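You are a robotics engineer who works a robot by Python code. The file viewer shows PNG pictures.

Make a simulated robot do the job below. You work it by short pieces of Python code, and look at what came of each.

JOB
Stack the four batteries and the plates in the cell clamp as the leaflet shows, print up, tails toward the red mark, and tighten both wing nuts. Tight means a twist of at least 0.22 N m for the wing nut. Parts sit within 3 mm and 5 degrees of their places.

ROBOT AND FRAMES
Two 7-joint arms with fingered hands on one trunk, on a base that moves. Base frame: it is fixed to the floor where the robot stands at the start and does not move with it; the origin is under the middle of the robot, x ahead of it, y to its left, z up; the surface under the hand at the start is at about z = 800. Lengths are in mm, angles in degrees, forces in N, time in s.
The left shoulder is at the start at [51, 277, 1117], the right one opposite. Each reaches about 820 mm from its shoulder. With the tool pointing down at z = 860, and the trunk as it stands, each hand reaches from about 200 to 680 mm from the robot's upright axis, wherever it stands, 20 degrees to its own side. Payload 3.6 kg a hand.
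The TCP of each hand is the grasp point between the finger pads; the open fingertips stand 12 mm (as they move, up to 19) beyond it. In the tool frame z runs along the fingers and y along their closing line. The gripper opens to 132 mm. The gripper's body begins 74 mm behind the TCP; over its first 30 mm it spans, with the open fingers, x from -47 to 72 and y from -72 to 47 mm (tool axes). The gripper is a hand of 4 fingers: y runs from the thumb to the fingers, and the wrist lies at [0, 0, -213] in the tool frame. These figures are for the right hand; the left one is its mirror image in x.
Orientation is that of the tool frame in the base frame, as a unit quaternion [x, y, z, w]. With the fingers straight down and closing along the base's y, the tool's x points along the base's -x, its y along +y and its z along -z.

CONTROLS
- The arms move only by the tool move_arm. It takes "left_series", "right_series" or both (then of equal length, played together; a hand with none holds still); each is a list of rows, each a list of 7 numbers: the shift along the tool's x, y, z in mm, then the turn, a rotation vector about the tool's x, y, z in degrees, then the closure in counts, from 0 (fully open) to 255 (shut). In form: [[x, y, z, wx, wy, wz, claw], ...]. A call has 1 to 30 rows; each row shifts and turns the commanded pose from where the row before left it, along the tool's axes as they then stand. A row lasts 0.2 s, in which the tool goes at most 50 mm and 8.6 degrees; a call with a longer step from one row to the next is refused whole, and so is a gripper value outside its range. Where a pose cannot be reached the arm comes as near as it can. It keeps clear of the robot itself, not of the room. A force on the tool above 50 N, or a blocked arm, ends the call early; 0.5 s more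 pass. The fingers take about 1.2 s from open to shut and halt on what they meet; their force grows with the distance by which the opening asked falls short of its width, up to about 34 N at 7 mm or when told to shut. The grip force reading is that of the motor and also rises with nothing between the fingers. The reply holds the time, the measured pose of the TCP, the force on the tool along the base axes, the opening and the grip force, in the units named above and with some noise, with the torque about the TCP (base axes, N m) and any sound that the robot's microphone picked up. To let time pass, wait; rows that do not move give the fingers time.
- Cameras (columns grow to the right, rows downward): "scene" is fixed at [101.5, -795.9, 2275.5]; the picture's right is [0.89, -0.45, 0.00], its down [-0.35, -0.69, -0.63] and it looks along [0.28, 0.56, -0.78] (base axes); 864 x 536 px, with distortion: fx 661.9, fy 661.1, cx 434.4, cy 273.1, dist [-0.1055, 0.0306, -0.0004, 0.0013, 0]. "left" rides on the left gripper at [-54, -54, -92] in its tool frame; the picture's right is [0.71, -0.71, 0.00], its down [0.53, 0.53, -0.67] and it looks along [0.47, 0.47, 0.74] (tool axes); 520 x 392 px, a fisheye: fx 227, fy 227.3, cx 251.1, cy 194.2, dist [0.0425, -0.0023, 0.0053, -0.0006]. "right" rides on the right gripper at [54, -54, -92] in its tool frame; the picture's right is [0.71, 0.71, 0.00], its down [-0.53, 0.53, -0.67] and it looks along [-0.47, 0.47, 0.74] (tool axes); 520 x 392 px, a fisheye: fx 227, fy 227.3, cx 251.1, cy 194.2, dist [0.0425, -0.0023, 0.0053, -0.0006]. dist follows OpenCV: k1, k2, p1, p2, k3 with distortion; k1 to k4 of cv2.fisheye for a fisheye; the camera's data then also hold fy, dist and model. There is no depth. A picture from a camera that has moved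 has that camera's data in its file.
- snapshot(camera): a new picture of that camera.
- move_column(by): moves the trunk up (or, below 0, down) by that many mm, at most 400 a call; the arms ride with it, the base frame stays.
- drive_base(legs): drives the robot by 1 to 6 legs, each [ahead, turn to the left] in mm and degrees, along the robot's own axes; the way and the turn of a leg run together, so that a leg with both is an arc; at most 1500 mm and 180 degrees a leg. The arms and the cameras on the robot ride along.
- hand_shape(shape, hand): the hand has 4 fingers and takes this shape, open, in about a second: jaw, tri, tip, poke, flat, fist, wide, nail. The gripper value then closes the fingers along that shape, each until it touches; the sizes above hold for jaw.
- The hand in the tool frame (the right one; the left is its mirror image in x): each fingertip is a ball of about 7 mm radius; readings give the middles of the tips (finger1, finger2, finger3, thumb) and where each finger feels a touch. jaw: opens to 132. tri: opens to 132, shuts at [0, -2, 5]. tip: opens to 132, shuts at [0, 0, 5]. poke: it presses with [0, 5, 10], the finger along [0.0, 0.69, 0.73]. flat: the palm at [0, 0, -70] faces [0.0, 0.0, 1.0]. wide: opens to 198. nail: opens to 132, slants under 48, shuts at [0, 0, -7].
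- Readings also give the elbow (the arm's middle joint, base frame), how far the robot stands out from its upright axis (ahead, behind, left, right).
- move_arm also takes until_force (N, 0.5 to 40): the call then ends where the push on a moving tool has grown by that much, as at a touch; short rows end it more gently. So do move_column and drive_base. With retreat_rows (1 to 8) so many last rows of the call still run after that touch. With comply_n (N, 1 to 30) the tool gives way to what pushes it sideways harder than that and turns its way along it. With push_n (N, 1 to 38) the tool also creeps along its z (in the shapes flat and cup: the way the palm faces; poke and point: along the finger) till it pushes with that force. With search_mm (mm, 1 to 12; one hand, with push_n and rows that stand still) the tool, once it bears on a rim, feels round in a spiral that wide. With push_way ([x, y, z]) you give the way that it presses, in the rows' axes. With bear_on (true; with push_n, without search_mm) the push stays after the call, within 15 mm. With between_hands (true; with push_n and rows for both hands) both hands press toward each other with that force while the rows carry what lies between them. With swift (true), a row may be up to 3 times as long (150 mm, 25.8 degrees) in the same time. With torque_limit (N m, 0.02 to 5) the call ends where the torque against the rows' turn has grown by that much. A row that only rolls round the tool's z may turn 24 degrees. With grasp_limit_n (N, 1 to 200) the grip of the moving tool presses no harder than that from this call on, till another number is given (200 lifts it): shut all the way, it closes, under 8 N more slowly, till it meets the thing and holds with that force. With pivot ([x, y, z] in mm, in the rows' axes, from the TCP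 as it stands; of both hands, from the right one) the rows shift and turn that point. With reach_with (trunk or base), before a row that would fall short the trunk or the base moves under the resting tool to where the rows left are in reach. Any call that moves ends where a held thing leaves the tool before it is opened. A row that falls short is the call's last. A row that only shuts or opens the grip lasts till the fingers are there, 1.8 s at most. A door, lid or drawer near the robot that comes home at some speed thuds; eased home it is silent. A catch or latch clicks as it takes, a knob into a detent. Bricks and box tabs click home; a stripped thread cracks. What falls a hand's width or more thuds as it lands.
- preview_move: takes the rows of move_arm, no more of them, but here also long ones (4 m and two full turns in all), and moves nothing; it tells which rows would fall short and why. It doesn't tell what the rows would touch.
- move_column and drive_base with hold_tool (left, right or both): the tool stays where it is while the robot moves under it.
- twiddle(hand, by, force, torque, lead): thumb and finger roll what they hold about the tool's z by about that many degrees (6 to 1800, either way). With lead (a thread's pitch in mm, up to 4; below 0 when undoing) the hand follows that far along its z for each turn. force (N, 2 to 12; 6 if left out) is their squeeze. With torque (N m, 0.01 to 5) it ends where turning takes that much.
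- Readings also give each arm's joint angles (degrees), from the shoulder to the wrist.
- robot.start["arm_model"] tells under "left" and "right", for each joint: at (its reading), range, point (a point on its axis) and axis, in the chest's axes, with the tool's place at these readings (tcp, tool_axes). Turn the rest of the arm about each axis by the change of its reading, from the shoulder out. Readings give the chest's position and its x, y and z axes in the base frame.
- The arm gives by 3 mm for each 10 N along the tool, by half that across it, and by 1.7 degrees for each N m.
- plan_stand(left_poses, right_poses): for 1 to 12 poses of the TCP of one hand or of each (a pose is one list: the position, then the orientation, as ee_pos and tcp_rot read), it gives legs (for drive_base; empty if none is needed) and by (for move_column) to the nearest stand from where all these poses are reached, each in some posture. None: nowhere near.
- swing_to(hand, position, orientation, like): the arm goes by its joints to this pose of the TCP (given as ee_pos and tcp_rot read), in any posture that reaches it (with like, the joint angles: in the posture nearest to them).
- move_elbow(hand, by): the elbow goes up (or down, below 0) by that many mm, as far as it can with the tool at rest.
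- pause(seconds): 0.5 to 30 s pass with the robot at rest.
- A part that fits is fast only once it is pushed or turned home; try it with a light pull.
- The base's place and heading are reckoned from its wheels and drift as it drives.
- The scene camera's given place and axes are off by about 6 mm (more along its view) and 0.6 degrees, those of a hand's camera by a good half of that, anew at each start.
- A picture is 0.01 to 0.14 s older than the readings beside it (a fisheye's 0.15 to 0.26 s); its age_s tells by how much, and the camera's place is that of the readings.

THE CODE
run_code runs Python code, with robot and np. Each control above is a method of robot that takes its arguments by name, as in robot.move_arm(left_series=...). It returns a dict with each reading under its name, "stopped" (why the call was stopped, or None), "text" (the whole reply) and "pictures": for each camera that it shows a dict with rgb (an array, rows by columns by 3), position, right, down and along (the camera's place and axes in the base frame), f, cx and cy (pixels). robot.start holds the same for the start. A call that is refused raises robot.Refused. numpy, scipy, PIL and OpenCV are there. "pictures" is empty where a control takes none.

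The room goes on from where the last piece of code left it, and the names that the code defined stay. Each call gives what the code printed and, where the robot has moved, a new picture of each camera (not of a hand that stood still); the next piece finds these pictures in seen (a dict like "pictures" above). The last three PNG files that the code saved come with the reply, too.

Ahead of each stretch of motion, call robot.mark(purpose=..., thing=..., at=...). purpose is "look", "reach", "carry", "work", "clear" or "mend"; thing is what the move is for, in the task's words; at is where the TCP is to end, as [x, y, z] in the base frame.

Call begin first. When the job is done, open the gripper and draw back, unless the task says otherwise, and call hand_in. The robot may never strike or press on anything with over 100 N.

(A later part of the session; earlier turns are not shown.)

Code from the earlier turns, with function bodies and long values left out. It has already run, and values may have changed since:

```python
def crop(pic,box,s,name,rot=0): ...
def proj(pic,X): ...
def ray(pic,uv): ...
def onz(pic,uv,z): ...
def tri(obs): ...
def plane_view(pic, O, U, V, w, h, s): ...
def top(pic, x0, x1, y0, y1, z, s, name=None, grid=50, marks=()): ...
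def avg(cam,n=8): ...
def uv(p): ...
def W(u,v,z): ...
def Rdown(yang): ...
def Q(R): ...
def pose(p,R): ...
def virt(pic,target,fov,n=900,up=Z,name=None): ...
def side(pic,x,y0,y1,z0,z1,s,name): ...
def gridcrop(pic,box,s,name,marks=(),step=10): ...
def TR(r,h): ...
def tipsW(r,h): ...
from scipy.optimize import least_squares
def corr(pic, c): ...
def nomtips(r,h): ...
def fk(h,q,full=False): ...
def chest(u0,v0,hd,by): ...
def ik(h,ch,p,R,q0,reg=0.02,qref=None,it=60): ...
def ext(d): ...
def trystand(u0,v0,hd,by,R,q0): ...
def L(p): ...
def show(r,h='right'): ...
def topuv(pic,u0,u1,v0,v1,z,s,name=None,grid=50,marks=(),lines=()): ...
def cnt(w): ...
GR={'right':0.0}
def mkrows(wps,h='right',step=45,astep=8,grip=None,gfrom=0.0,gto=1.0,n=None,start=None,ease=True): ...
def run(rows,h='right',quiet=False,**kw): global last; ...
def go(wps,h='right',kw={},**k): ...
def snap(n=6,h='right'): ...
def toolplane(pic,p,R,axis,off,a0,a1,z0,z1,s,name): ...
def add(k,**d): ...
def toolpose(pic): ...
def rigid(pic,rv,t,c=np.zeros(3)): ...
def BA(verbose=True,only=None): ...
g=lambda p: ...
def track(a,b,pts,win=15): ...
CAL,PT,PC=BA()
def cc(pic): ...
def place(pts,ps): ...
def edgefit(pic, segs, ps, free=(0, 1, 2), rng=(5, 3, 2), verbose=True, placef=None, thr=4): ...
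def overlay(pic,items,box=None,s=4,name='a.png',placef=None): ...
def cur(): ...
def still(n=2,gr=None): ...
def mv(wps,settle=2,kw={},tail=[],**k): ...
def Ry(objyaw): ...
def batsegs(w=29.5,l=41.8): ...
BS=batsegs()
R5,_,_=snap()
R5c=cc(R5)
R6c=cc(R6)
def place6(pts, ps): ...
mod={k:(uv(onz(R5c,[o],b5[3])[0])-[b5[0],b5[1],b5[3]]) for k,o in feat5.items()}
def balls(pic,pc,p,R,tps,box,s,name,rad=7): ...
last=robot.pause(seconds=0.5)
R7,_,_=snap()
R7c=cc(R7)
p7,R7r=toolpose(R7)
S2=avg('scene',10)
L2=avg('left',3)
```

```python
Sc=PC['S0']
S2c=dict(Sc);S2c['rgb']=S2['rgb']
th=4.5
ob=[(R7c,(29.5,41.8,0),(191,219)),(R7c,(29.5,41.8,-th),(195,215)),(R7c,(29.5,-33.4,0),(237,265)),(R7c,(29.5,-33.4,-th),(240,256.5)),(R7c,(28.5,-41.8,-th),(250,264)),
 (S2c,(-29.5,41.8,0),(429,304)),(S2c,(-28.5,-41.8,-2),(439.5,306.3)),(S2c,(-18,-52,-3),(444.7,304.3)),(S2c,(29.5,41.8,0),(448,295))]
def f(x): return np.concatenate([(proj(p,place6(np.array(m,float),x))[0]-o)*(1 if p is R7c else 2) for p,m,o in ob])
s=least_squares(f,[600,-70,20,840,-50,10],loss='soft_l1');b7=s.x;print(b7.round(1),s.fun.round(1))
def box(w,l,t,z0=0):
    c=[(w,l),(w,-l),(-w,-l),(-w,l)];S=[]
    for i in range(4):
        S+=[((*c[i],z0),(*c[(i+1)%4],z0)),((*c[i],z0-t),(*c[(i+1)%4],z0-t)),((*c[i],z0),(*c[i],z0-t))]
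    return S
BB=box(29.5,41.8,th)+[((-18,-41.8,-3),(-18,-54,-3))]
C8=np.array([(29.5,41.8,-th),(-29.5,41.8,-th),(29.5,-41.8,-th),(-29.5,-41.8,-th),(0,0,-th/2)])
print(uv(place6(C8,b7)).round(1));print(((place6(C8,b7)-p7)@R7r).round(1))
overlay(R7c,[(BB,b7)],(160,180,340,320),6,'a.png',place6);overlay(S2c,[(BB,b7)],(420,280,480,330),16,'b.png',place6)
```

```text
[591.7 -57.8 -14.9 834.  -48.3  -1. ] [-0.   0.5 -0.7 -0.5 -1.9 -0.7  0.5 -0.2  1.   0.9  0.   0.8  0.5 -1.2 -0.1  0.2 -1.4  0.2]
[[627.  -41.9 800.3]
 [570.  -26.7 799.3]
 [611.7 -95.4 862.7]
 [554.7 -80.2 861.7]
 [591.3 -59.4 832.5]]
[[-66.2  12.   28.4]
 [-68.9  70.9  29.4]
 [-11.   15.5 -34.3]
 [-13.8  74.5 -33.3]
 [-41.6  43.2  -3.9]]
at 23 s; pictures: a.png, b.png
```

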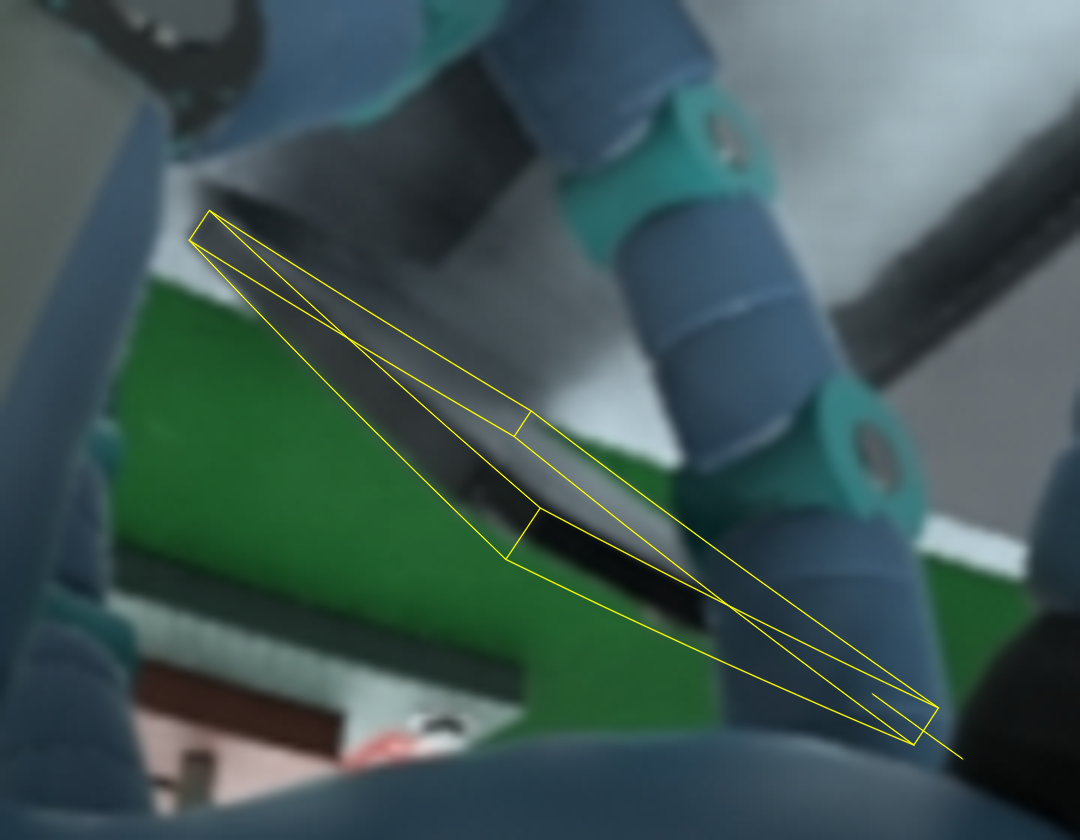

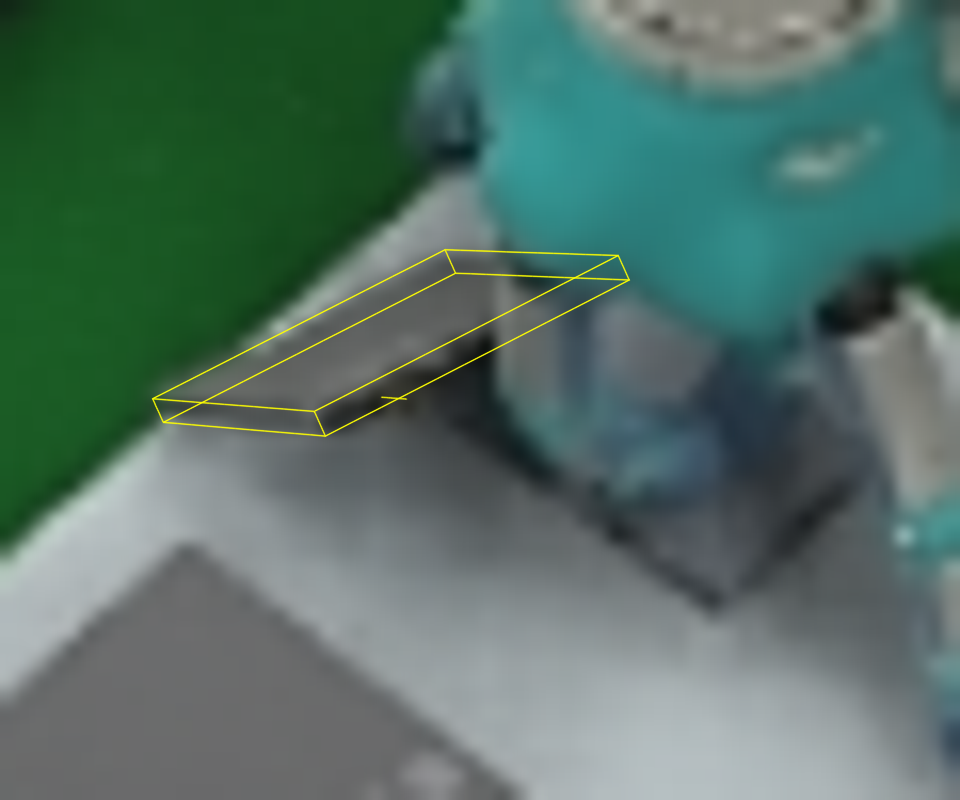

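```python
robot.mark(purpose='mend',thing='first battery',at=L(W(654,-122,833)))
p,R=cur();c=uv(p)
rows=mkrows([(p+[0,0,4.5],None)],start=(p,R),n=1)+mkrows([(W(c[0]+18,c[1]-4,c[2]+4.5),None),(W(c[0]+30,c[1]-12,c[2]+4.5),None)],start=(p+[0,0,4.5],R),n=10,grip=cnt(8),gto=.1,ease=False)
run(rows+still(2,rows[-1][6]))
R8,_,_=snap(4);R8c=cc(R8);p8,R8r=toolpose(R8);print(uv(p8));S3=avg('scene',6)
gridcrop(S3,(410,270,520,360),10,'a.png');gridcrop(R8,(110,60,440,320),4,'b.png')
```

```text
t 25.6 stop: None | uvz [ 652.4 -120.   834.4] yaw 187.29 zax [ 0.002  0.008 -1.   ] F [ 0.3 -0.7  0.2] M [ 0.04 -0.01  0.01] w 8.1 gf 0.1
   q [37.8, 79.6, -98.9, 122.0, 39.0, -44.8, -48.5] elbow [ 724. -295. 1270.] tips [[96.0, 0.8, -8.0], [-0.1, 10.8, 5.6], [-96.5, -0.6, -8.4], [0.0, -9.5, 4.9]] {}
   >> ["right joints allow a turn about the tool's z of: [330.0, -160.0]"]
[ 653.27676805 -122.09422124  832.86630681]
at 26 s; pictures: scene, right, a.png, b.png
```

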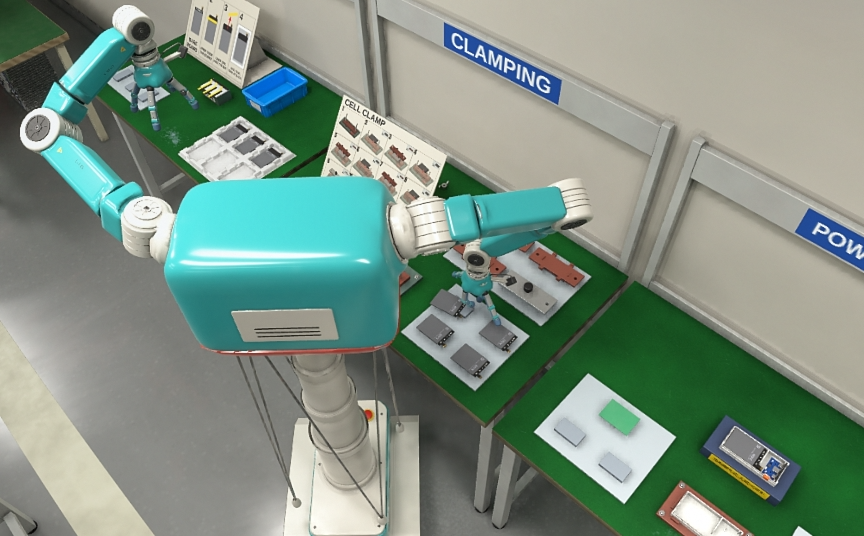

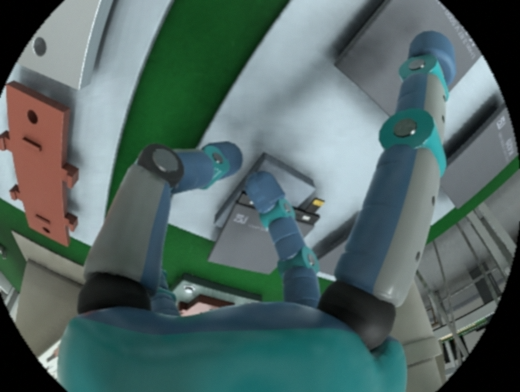

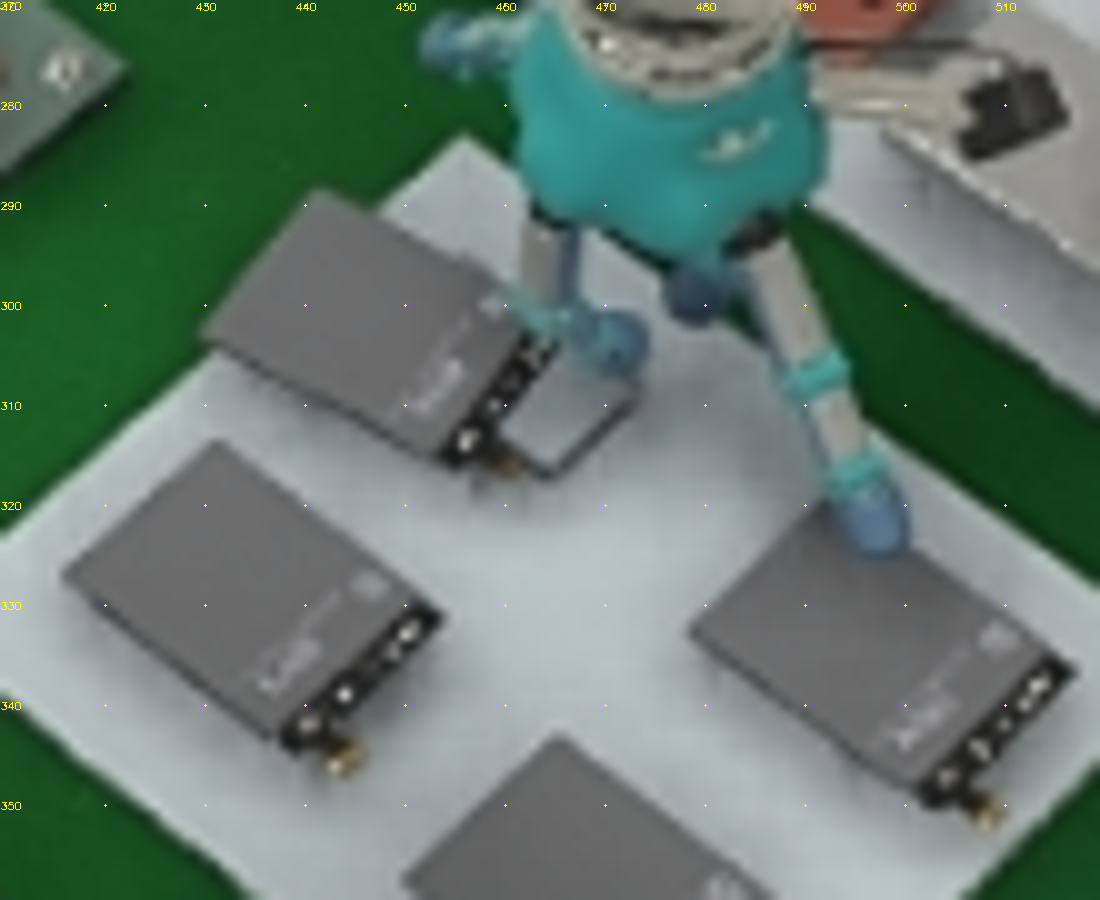

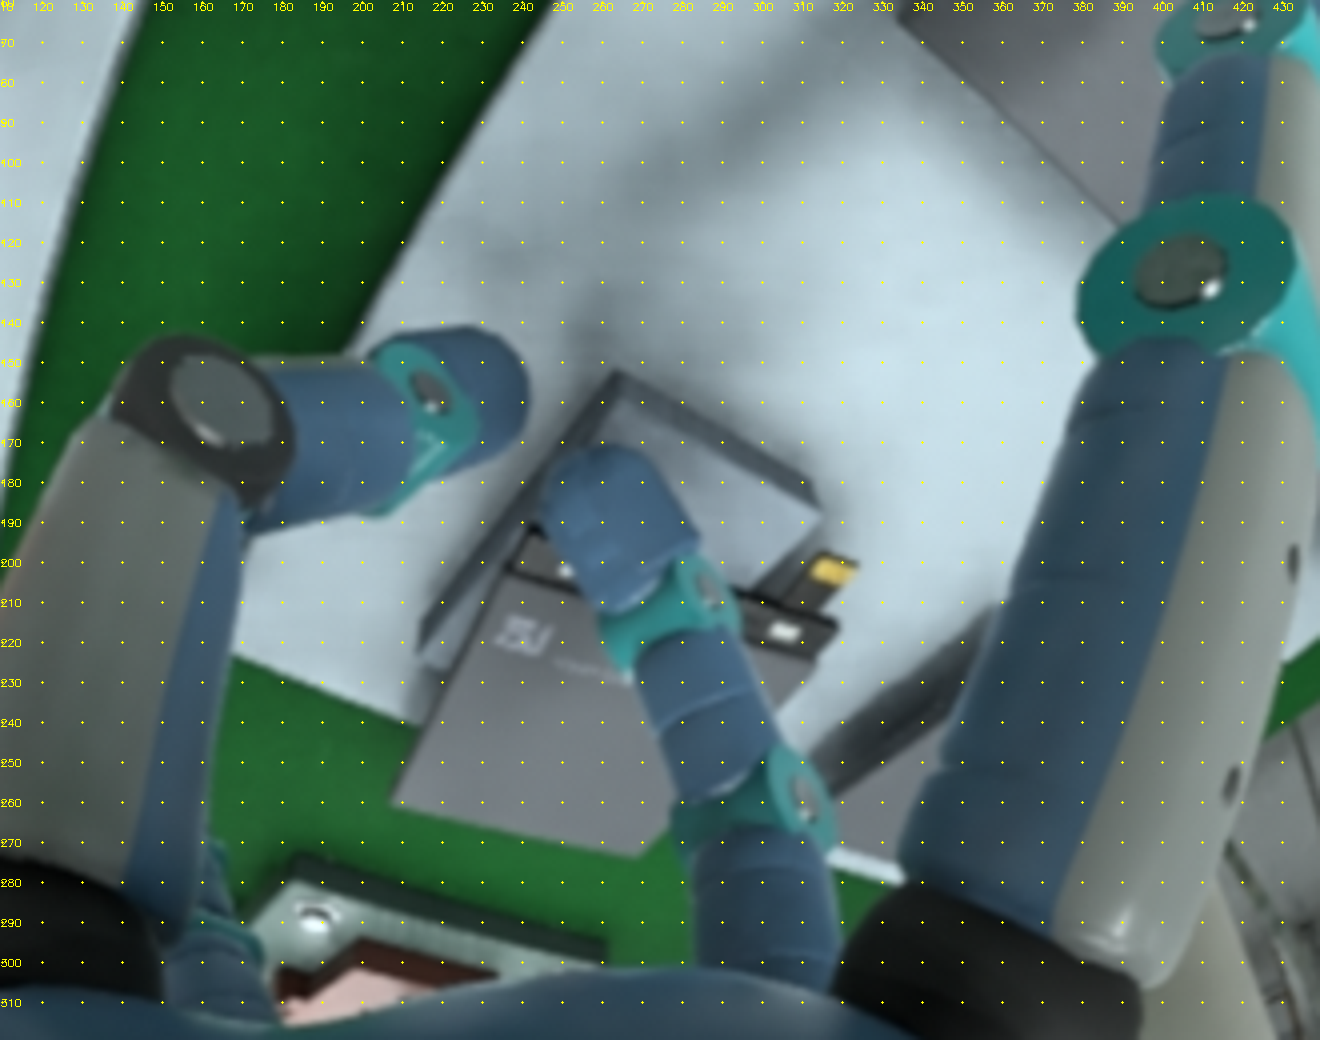

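```python
M=np.array([[29.5,41.8,0],[-29.5,41.8,0],[29.5,-33.4,0],[-29.5,-33.4,0],mod['qr'],mod['w5']])
O=np.array([(206.7,260.3),(269,273.7),(235.5,202),(313.5,225),(240.3,218.3),(305.7,217.3)])
s=least_squares(lambda x:(proj(R8c,place6(M,x))-O).ravel(),[605,-65,10,815,0,0],loss='soft_l1');print(s.x.round(1),s.fun.round(1));b8=s.x
S3c=dict(Sc);S3c['rgb']=S3['rgb']
overlay(S3c,[(BB,b8)],(420,280,480,330),16,'b.png',place6)
topuv(R8c,560,690,-160,0,815.5,7,'a.png',grid=10)
# where was the touch on the next battery?
tt=p7+R7r@np.array([82.5,1.4,9.0]);print('touch',uv(tt),'tip',uv(p7+R7r@np.array([76.6,.7,4.2])))
b3=edgefit(R8c,[((-25,41.8,0),(28,41.8,0)),((29.5,41,0),(29.5,10,0))],(619,-227,0,815.5))
balls(R8,R8c,p8,R8r,np.array([[96.3,0,-9],[0,11,5],[-96.5,0,-9],[0,-10.5,5]]),(190,20,470,240),5,'c.png')
```

```text
[605.7 -65.2  10.8 816.    0.4  -0. ] [ 0.1  0.1 -0.2 -0.   0.3  0.3  1.1  0.1 -0.3 -0.4 -0.9 -0.2]
touch [ 605.94737745 -189.51588039  819.02157995] tip [ 607.85908917 -183.91867306  823.85444954]
fit [ 620.17 -229.06    1.02  815.5 ] n 34 / 41 med 0.1 [-0.0, 0.0]
at 26 s; pictures: b.png, a.png, c.png
```

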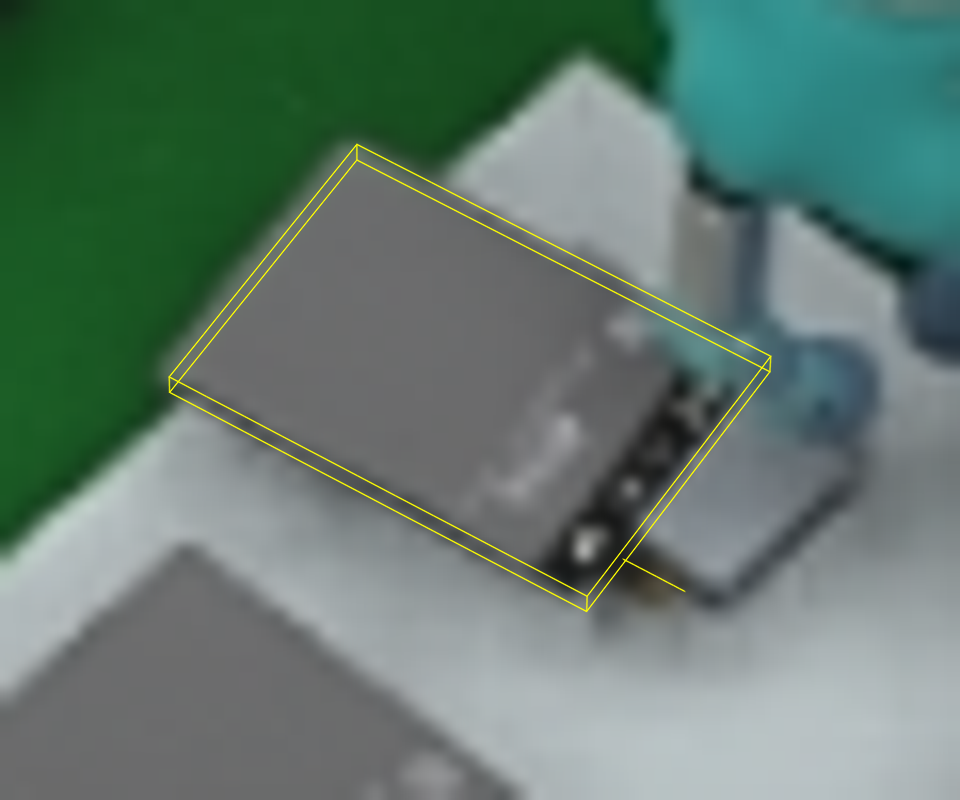

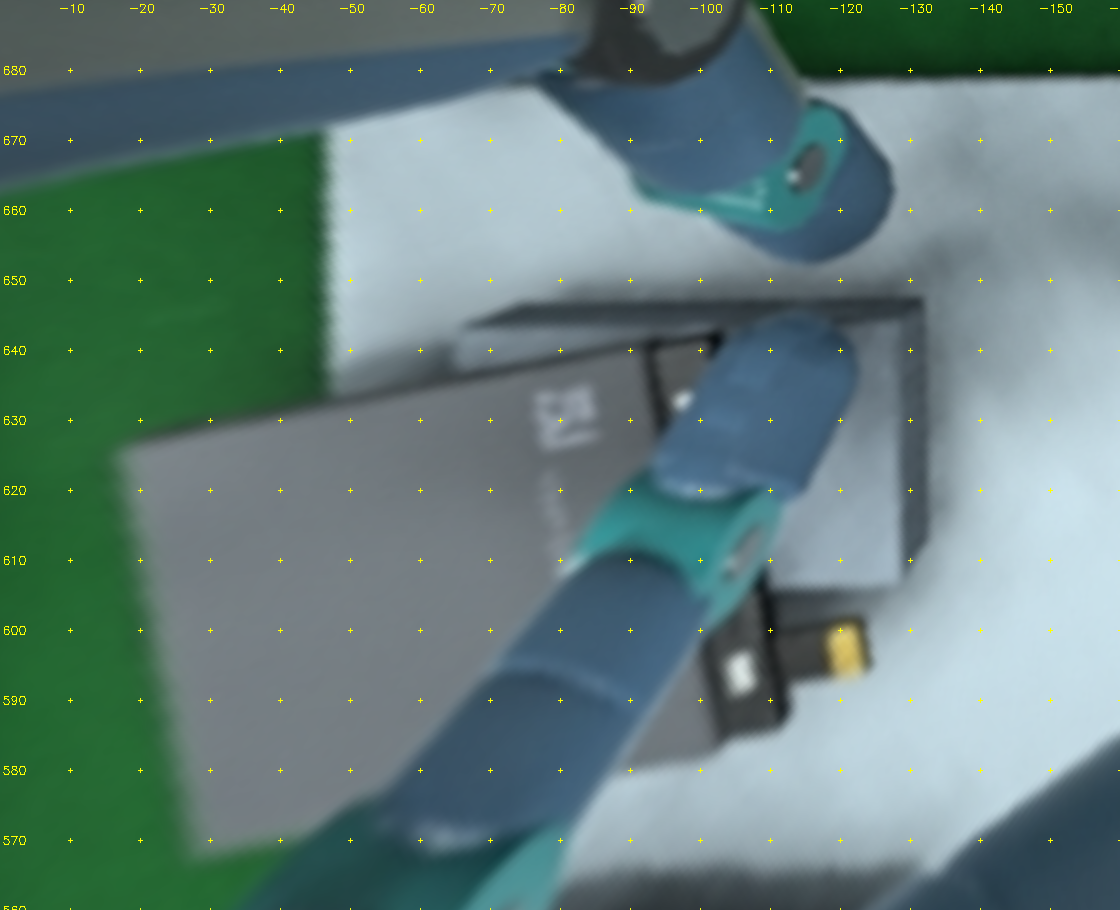

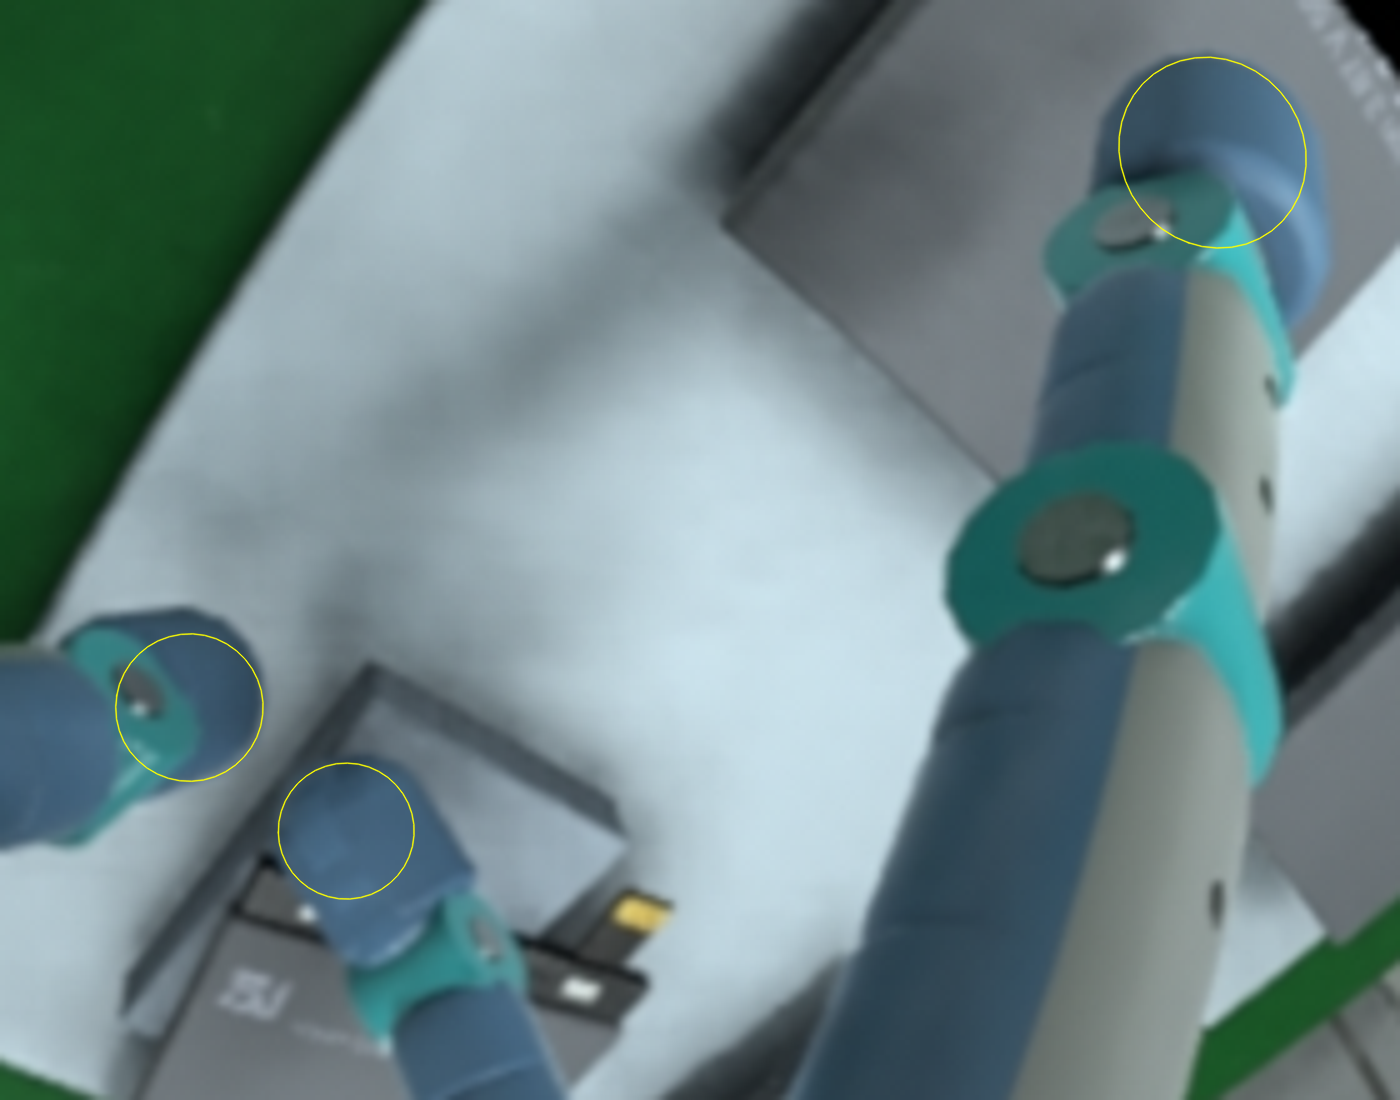

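```python
CAL['right']=CAL['right']+np.array([0,0,0,0,2.67,-2.98])
YO=14
robot.mark(purpose='mend',thing='first battery',at=L(W(607,-64,823)))
mv([(W(640,-105,848),None),(W(607,-64.3,845),Ry(10.8))],step=20,grip=cnt(78),gfrom=.1)
def fitbat(guess,box=(120,50,400,310),name='a.png',free=(0,1,2,3),rng=(6,3,2)):
    global PIc,PIp,PIR
    pic,_,_=snap(4);PIc=cc(pic);PIp,PIR=toolpose(pic)
    g6=np.r_[guess,np.zeros(6-len(guess))]
    b=edgefit(PIc,BS,g6,free=(0,1,2),placef=place6,rng=rng,verbose=False)
    b=edgefit(PIc,BS,b,free=free,placef=place6,rng=(3,2,2))
    overlay(PIc,[(BS,b)],box,4,name,placef=place6)
    print('in tool',((place6([0,0,0],b)[0]-PIp)@PIR).round(2),'rel yaw',round(np.degrees(np.arctan2(PIR[1,1],PIR[0,1]))%360-199.4-b[2],2))
    return b
b=fitbat([605.7,-65.2,10.8,819.7])
```

```text
t 27.5 stop: None | uvz [606.9 -62.3 846.6] yaw 224.46 zax [ 0.001  0.004 -1.   ] F [ 0.6  0.4 -0.2] M [ 0.01 -0.   -0.01] w 77.2 gf 0.0
   q [46.9, 69.3, -104.6, 126.6, 37.5, -54.2, -72.4] elbow [ 742. -239. 1243.] tips [[96.0, 0.8, -8.0], [0.3, 45.1, 4.7], [-96.5, -0.6, -8.4], [-0.2, -46.8, 4.4]] {}
   >> ["right joints allow a turn about the tool's z of: [350.0, -140.0]"]
   cam-derived [608.5 -61.4 844.5] 224.41
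fit [605.31 -63.45  10.75 820.24   0.     0.  ] n 127 / 127 med 0.1 [0.1, -0.1, 0.1, -0.1]
in tool [ 0.61  3.73 24.24] rel yaw 14.26
at 28 s; pictures: scene, right, a.png
```

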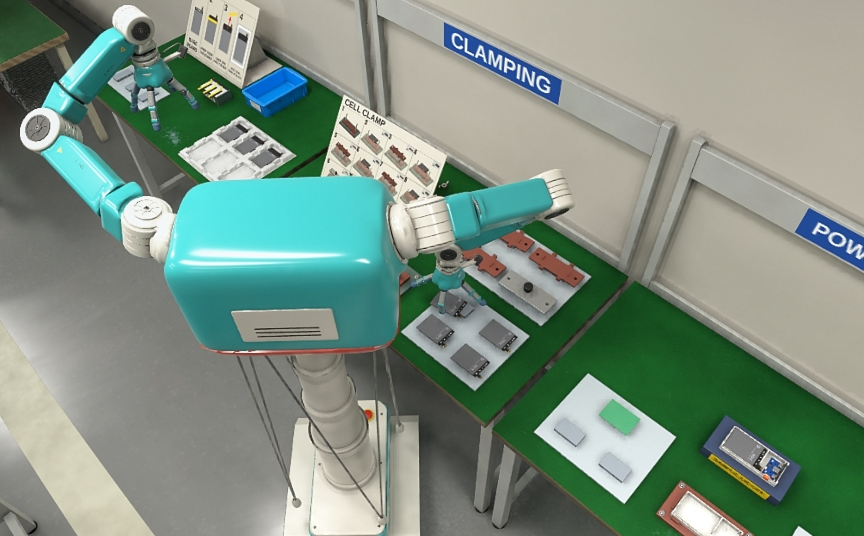

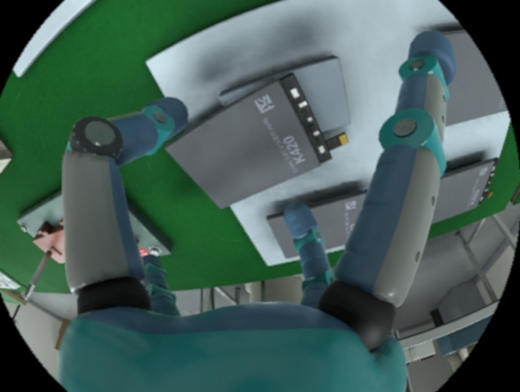

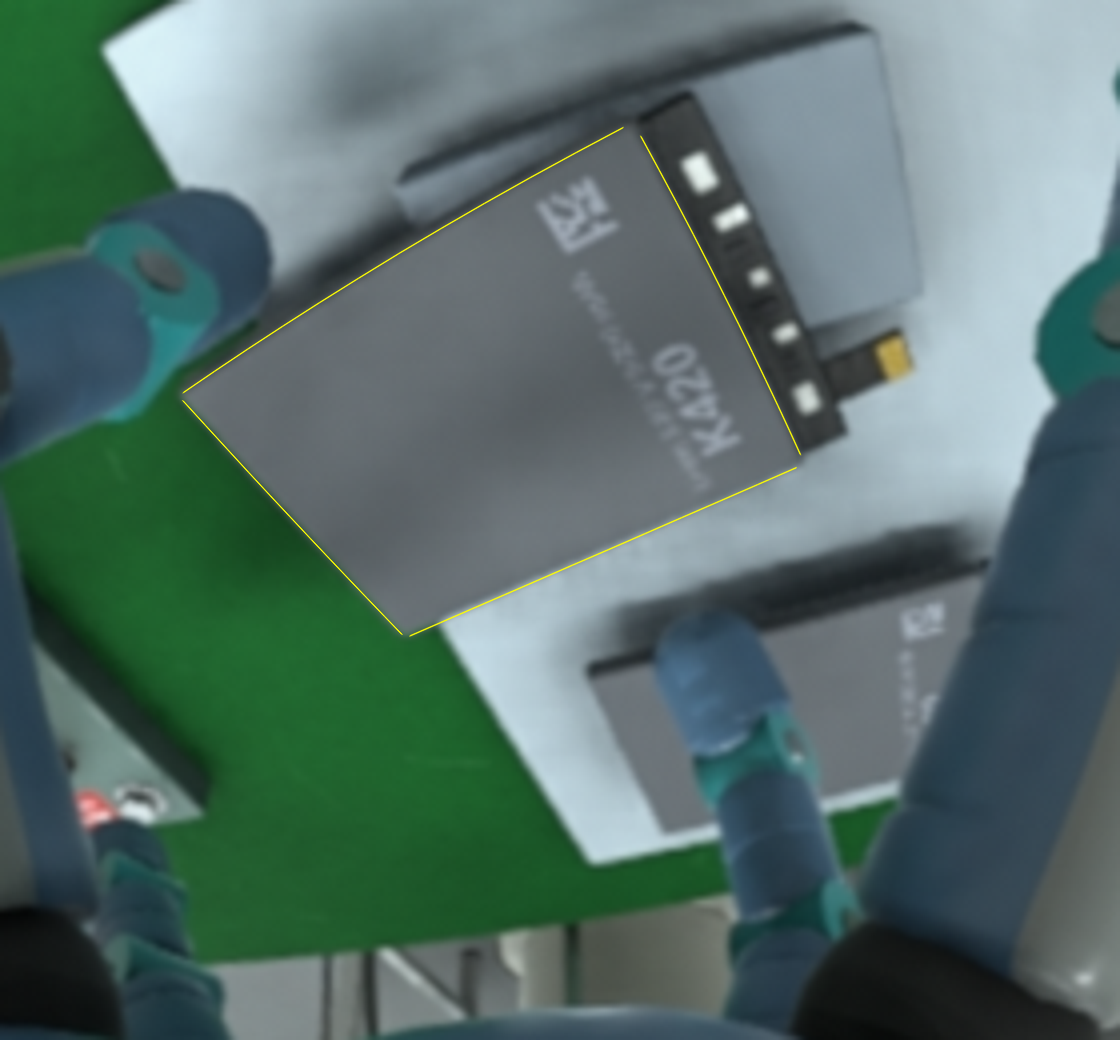

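```python
print(((onz(PIc,[[219.5,96]],b[3]-4.5)[0]-PIp)@PIR).round(1))
def steps(d,n,gr=None,rot=(0,0,0)): return [[float(x)/n for x in list(d)+list(rot)]+[GR['right'] if gr is None else gr] for i in range(n)]
run(steps([0.3,2.7,12],1)+steps([0,0,4.7],1)+still(1))
run(still(1,255)+still(2,255),grasp_limit_n=4)
b=fitbat([605.7,-64,10.8,820],free=range(6))
```

```text
[ 12.5 -30.5  28.7]
t 28.2 stop: None | uvz [605.2 -62.2 828.6] yaw 224.35 zax [-0.     0.006 -1.   ] F [-0.  -0.7  0. ] M [-0.02  0.02  0.01] w 77.4 gf 0.1
   q [45.1, 67.5, -104.7, 124.0, 35.9, -53.1, -71.9] elbow [ 740. -236. 1233.] tips [[96.0, 0.8, -8.0], [0.3, 45.1, 4.7], [-96.5, -0.6, -8.4], [-0.2, -46.8, 4.4]] {}
   >> ["right joints allow a turn about the tool's z of: [350.0, -140.0]"]
t 30.0 stop: None | uvz [604.6 -62.4 829.7] yaw 224.2 zax [ 0.001  0.004 -1.   ] F [0.5 0.9 3.7] M [ 0.01  0.04 -0.01] w 54.2 gf 3.9
   q [45.1, 67.7, -104.7, 124.2, 35.9, -53.2, -71.9] elbow [ 742. -232. 1235.] tips [[86.3, 0.0, -1.9], [-0.5, 33.3, 5.0], [-87.2, 0.3, -2.4], [0.4, -33.2, 5.4]] {'right_touch': [None, [2.2, 31.5, 10.6], None, [-0.8, -29.5, 8.9]]}
   >> ["right joints allow a turn about the tool's z of: [350.0, -140.0]"]
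fit [603.19 -64.74  11.25 821.54   0.21  -0.34] n 113 / 127 med 0.11 [0.1, -0.1, 0.0, 0.0]
in tool [0.02 1.92 8.13] rel yaw 13.58
at 30 s; pictures: scene, right, a.png
```

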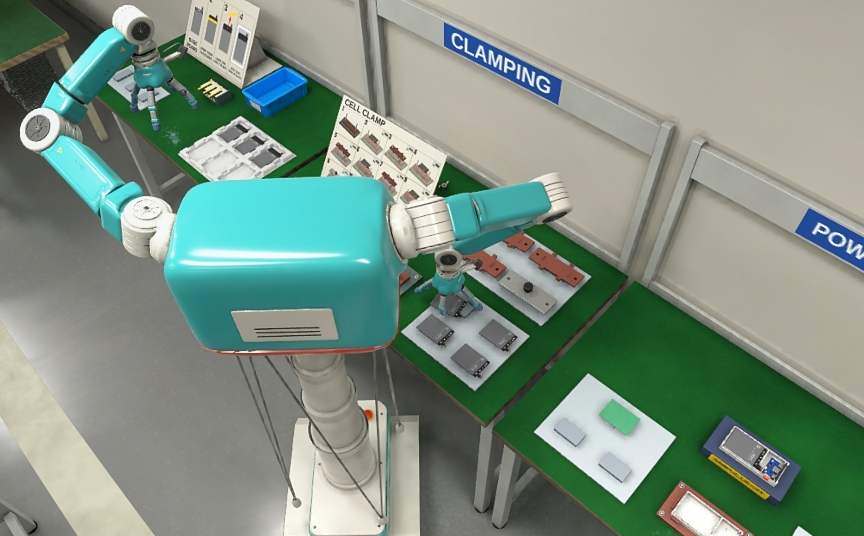

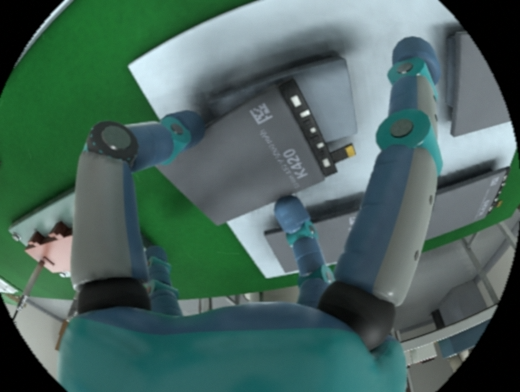

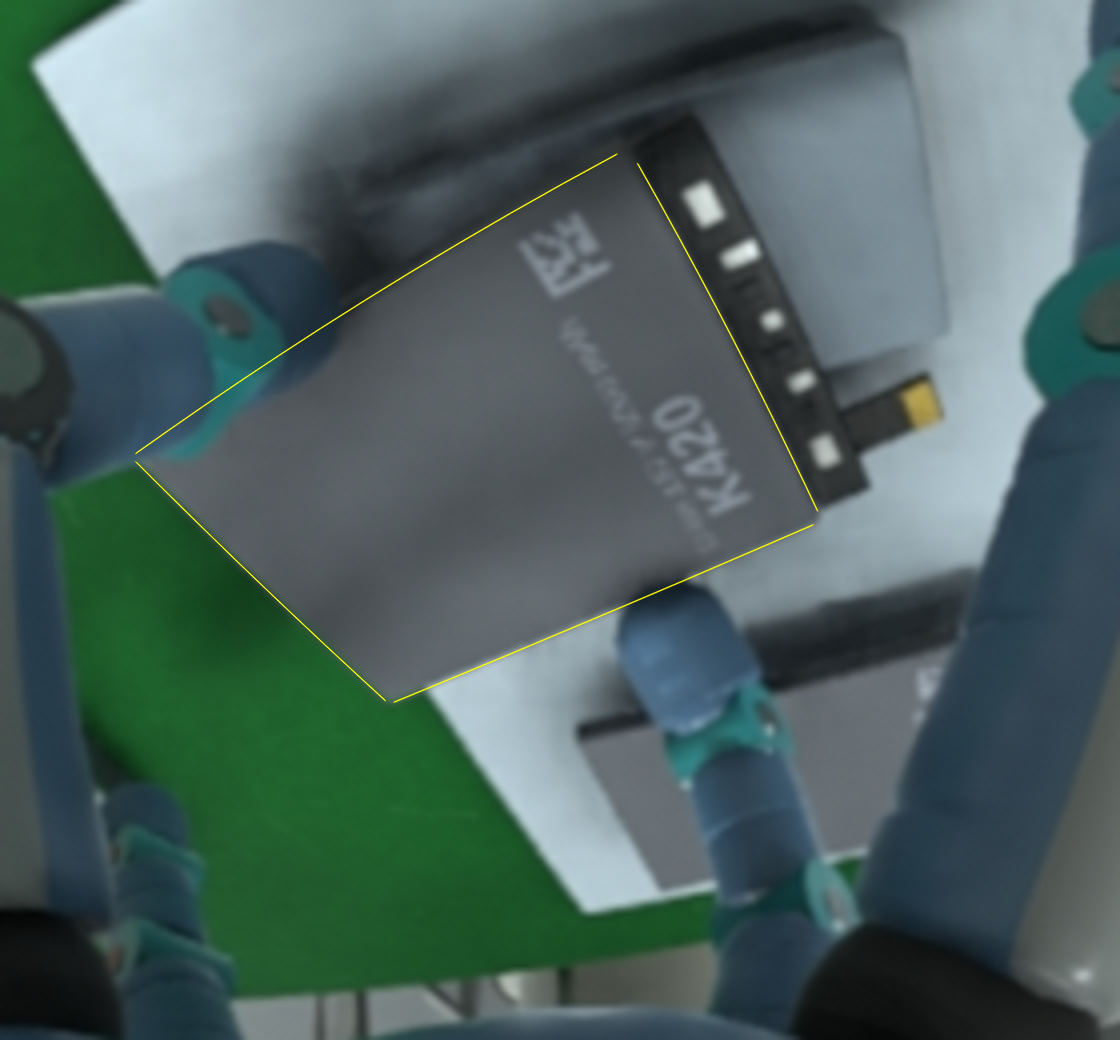

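```python
print(uv(onz(PIc,[[356.8,133],[328,143],[346,60.5]],b[3]-4.5)).round(1),b[:2])
topuv(PIc,560,660,-140,-10,b[3]-4.5,8,'a.png',grid=10);
```

```text
[[ 602.4 -125.3  817. ]
 [ 601.  -109.1  817. ]
 [ 640.5 -125.   817. ]] [603.18950281 -64.74129856]
at 30 s; pictures: a.png
```

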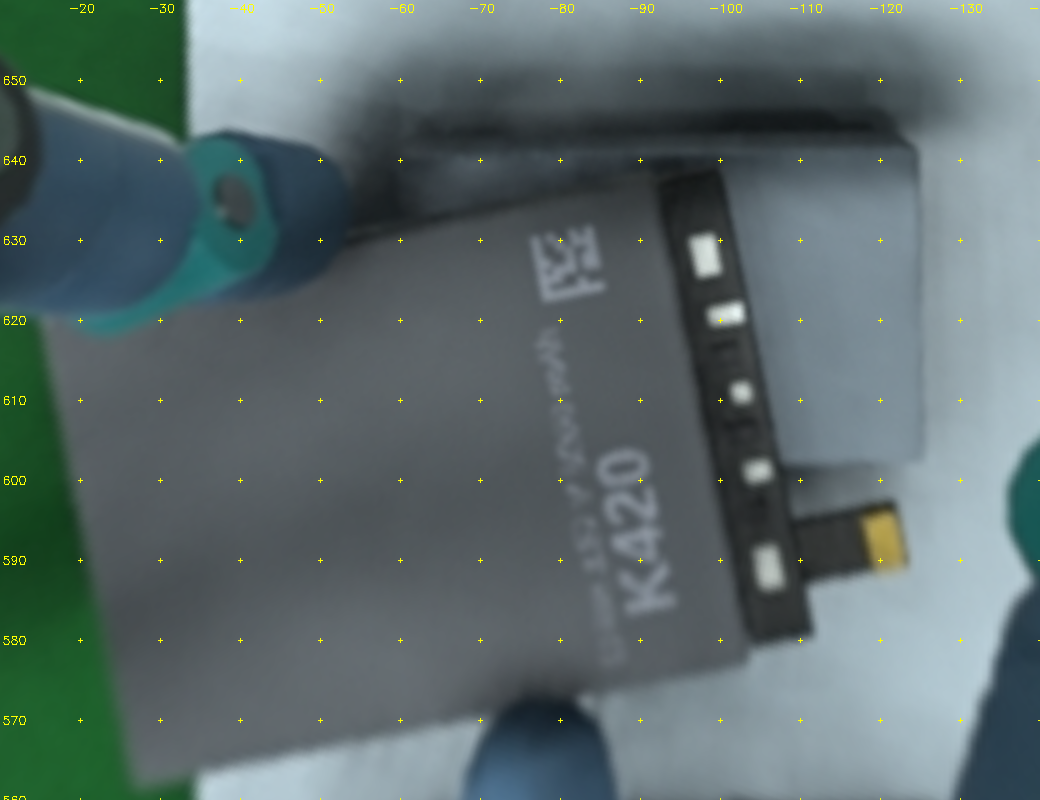

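```python
run(steps([2,-3.8,0],2)+still(1)+still(1,cnt(69))+steps([0,0,4.0],1,cnt(69))+still(1,cnt(69)))
b=fitbat([607.5,-65,11,820.5],free=range(6))
```

```text
t 32.2 stop: None | uvz [608.5 -62.6 825.4] yaw 224.2 zax [-0.     0.003 -1.   ] F [-0.6  0.7  0.1] M [ 0.01  0.02 -0.01] w 69.5 gf 0.1
   q [45.0, 67.3, -104.8, 122.8, 36.2, -52.3, -72.5] elbow [ 740. -238. 1232.] tips [[96.3, 0.6, -9.4], [0.5, 41.1, 4.2], [-93.1, -0.2, -6.6], [0.5, -40.5, 5.3]] {}
   >> ["right joints allow a turn about the tool's z of: [350.0, -140.0]"]
fit [604.2  -65.79  12.96 820.85   0.26  -0.31] n 125 / 127 med 0.18 [0.1, -0.0, -0.0, -0.0]
in tool [-0.17  5.01  4.89] rel yaw 11.87
at 32 s; pictures: scene, right, a.png
```

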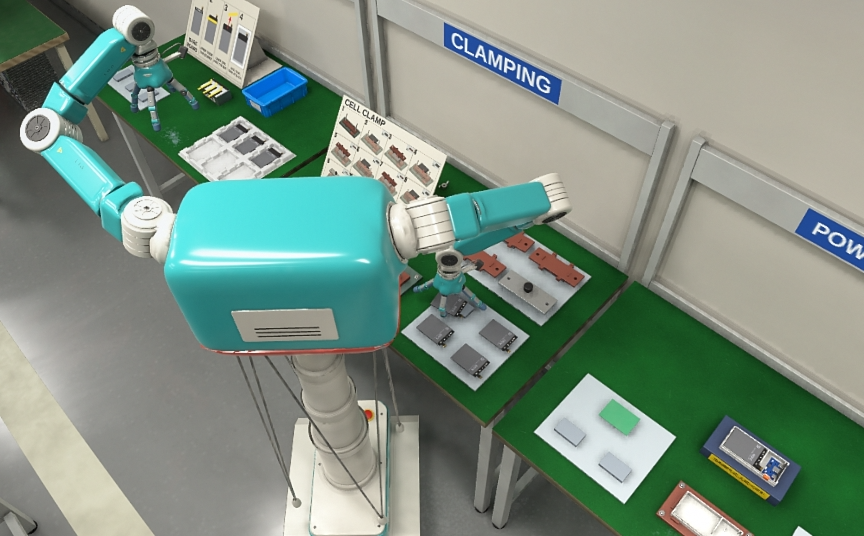

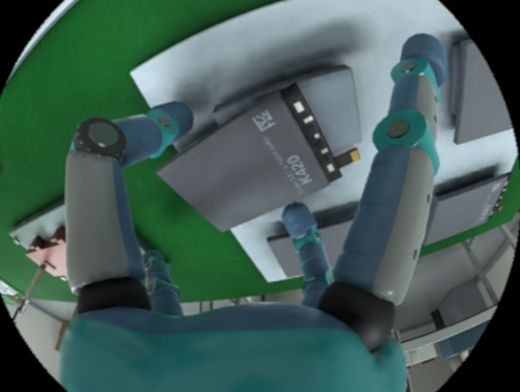

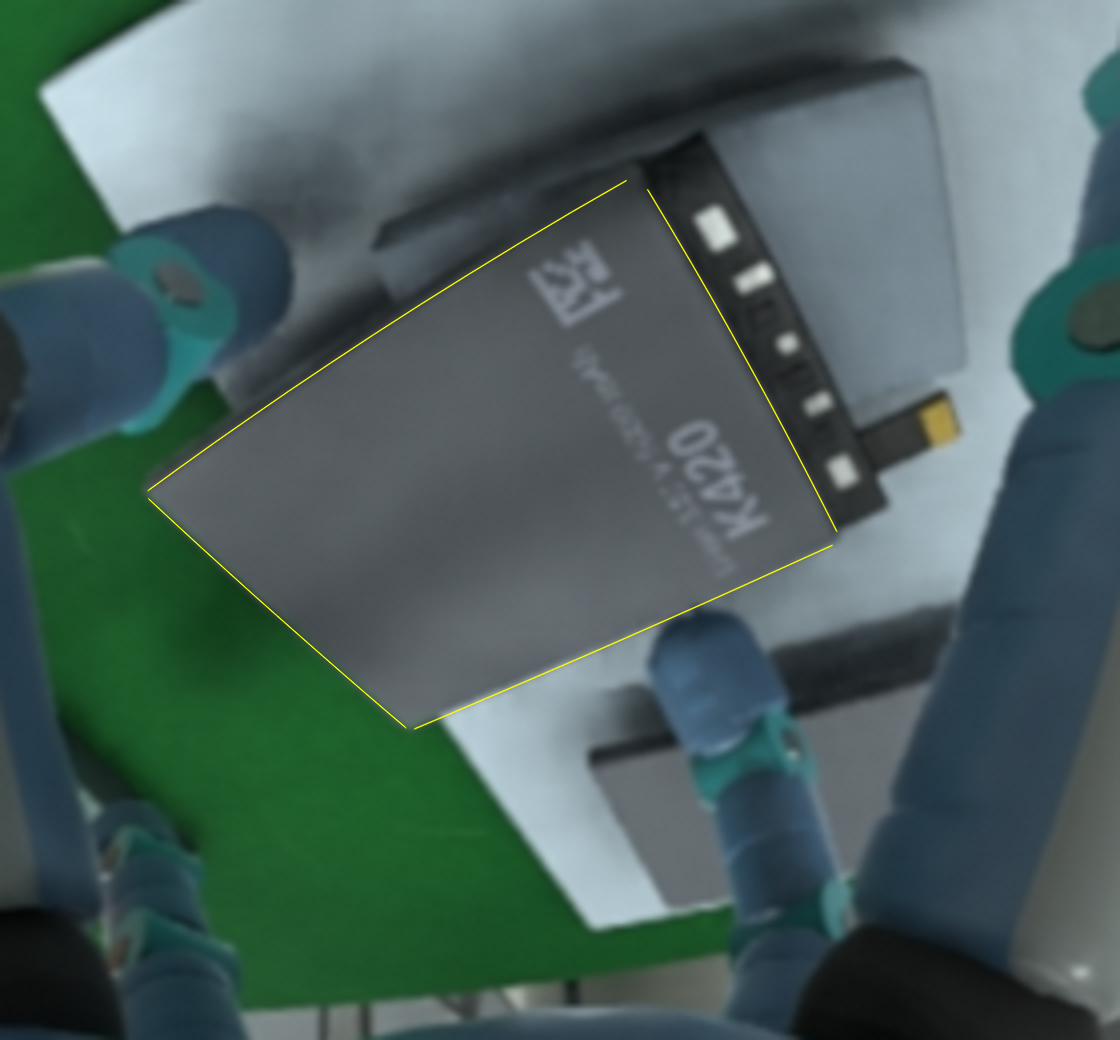

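```python
run(steps([-0.2,3.8,1.9],1,rot=(0,0,-2.8))+still(1)+still(3,255))
b=fitbat([605,-65.5,13,820.5],free=range(6))
```

```text
t 34.4 stop: None | uvz [605.8 -63.2 824.2] yaw 226.93 zax [-0.003  0.003 -1.   ] F [-0.3  0.2  0.3] M [ 0.    0.   -0.01] w 58.5 gf 3.7
   q [45.2, 66.9, -105.6, 122.8, 35.7, -52.2, -74.3] elbow [ 740. -233. 1232.] tips [[88.7, 0.5, -1.7], [0.7, 36.4, 5.1], [-89.4, -0.1, -3.5], [0.0, -34.9, 4.7]] {'right_touch': [None, [1.3, 31.9, 5.2], None, [-0.7, -30.8, 4.3]]}
   >> ["right joints allow a turn about the tool's z of: [350.0, -140.0]"]
fit [604.61 -64.44  14.49 821.18   0.04  -0.49] n 121 / 127 med 0.21 [0.2, -0.1, 0.1, -0.1]
in tool [-0.43  2.14  1.78] rel yaw 13.0
at 34 s; pictures: scene, right, a.png
```

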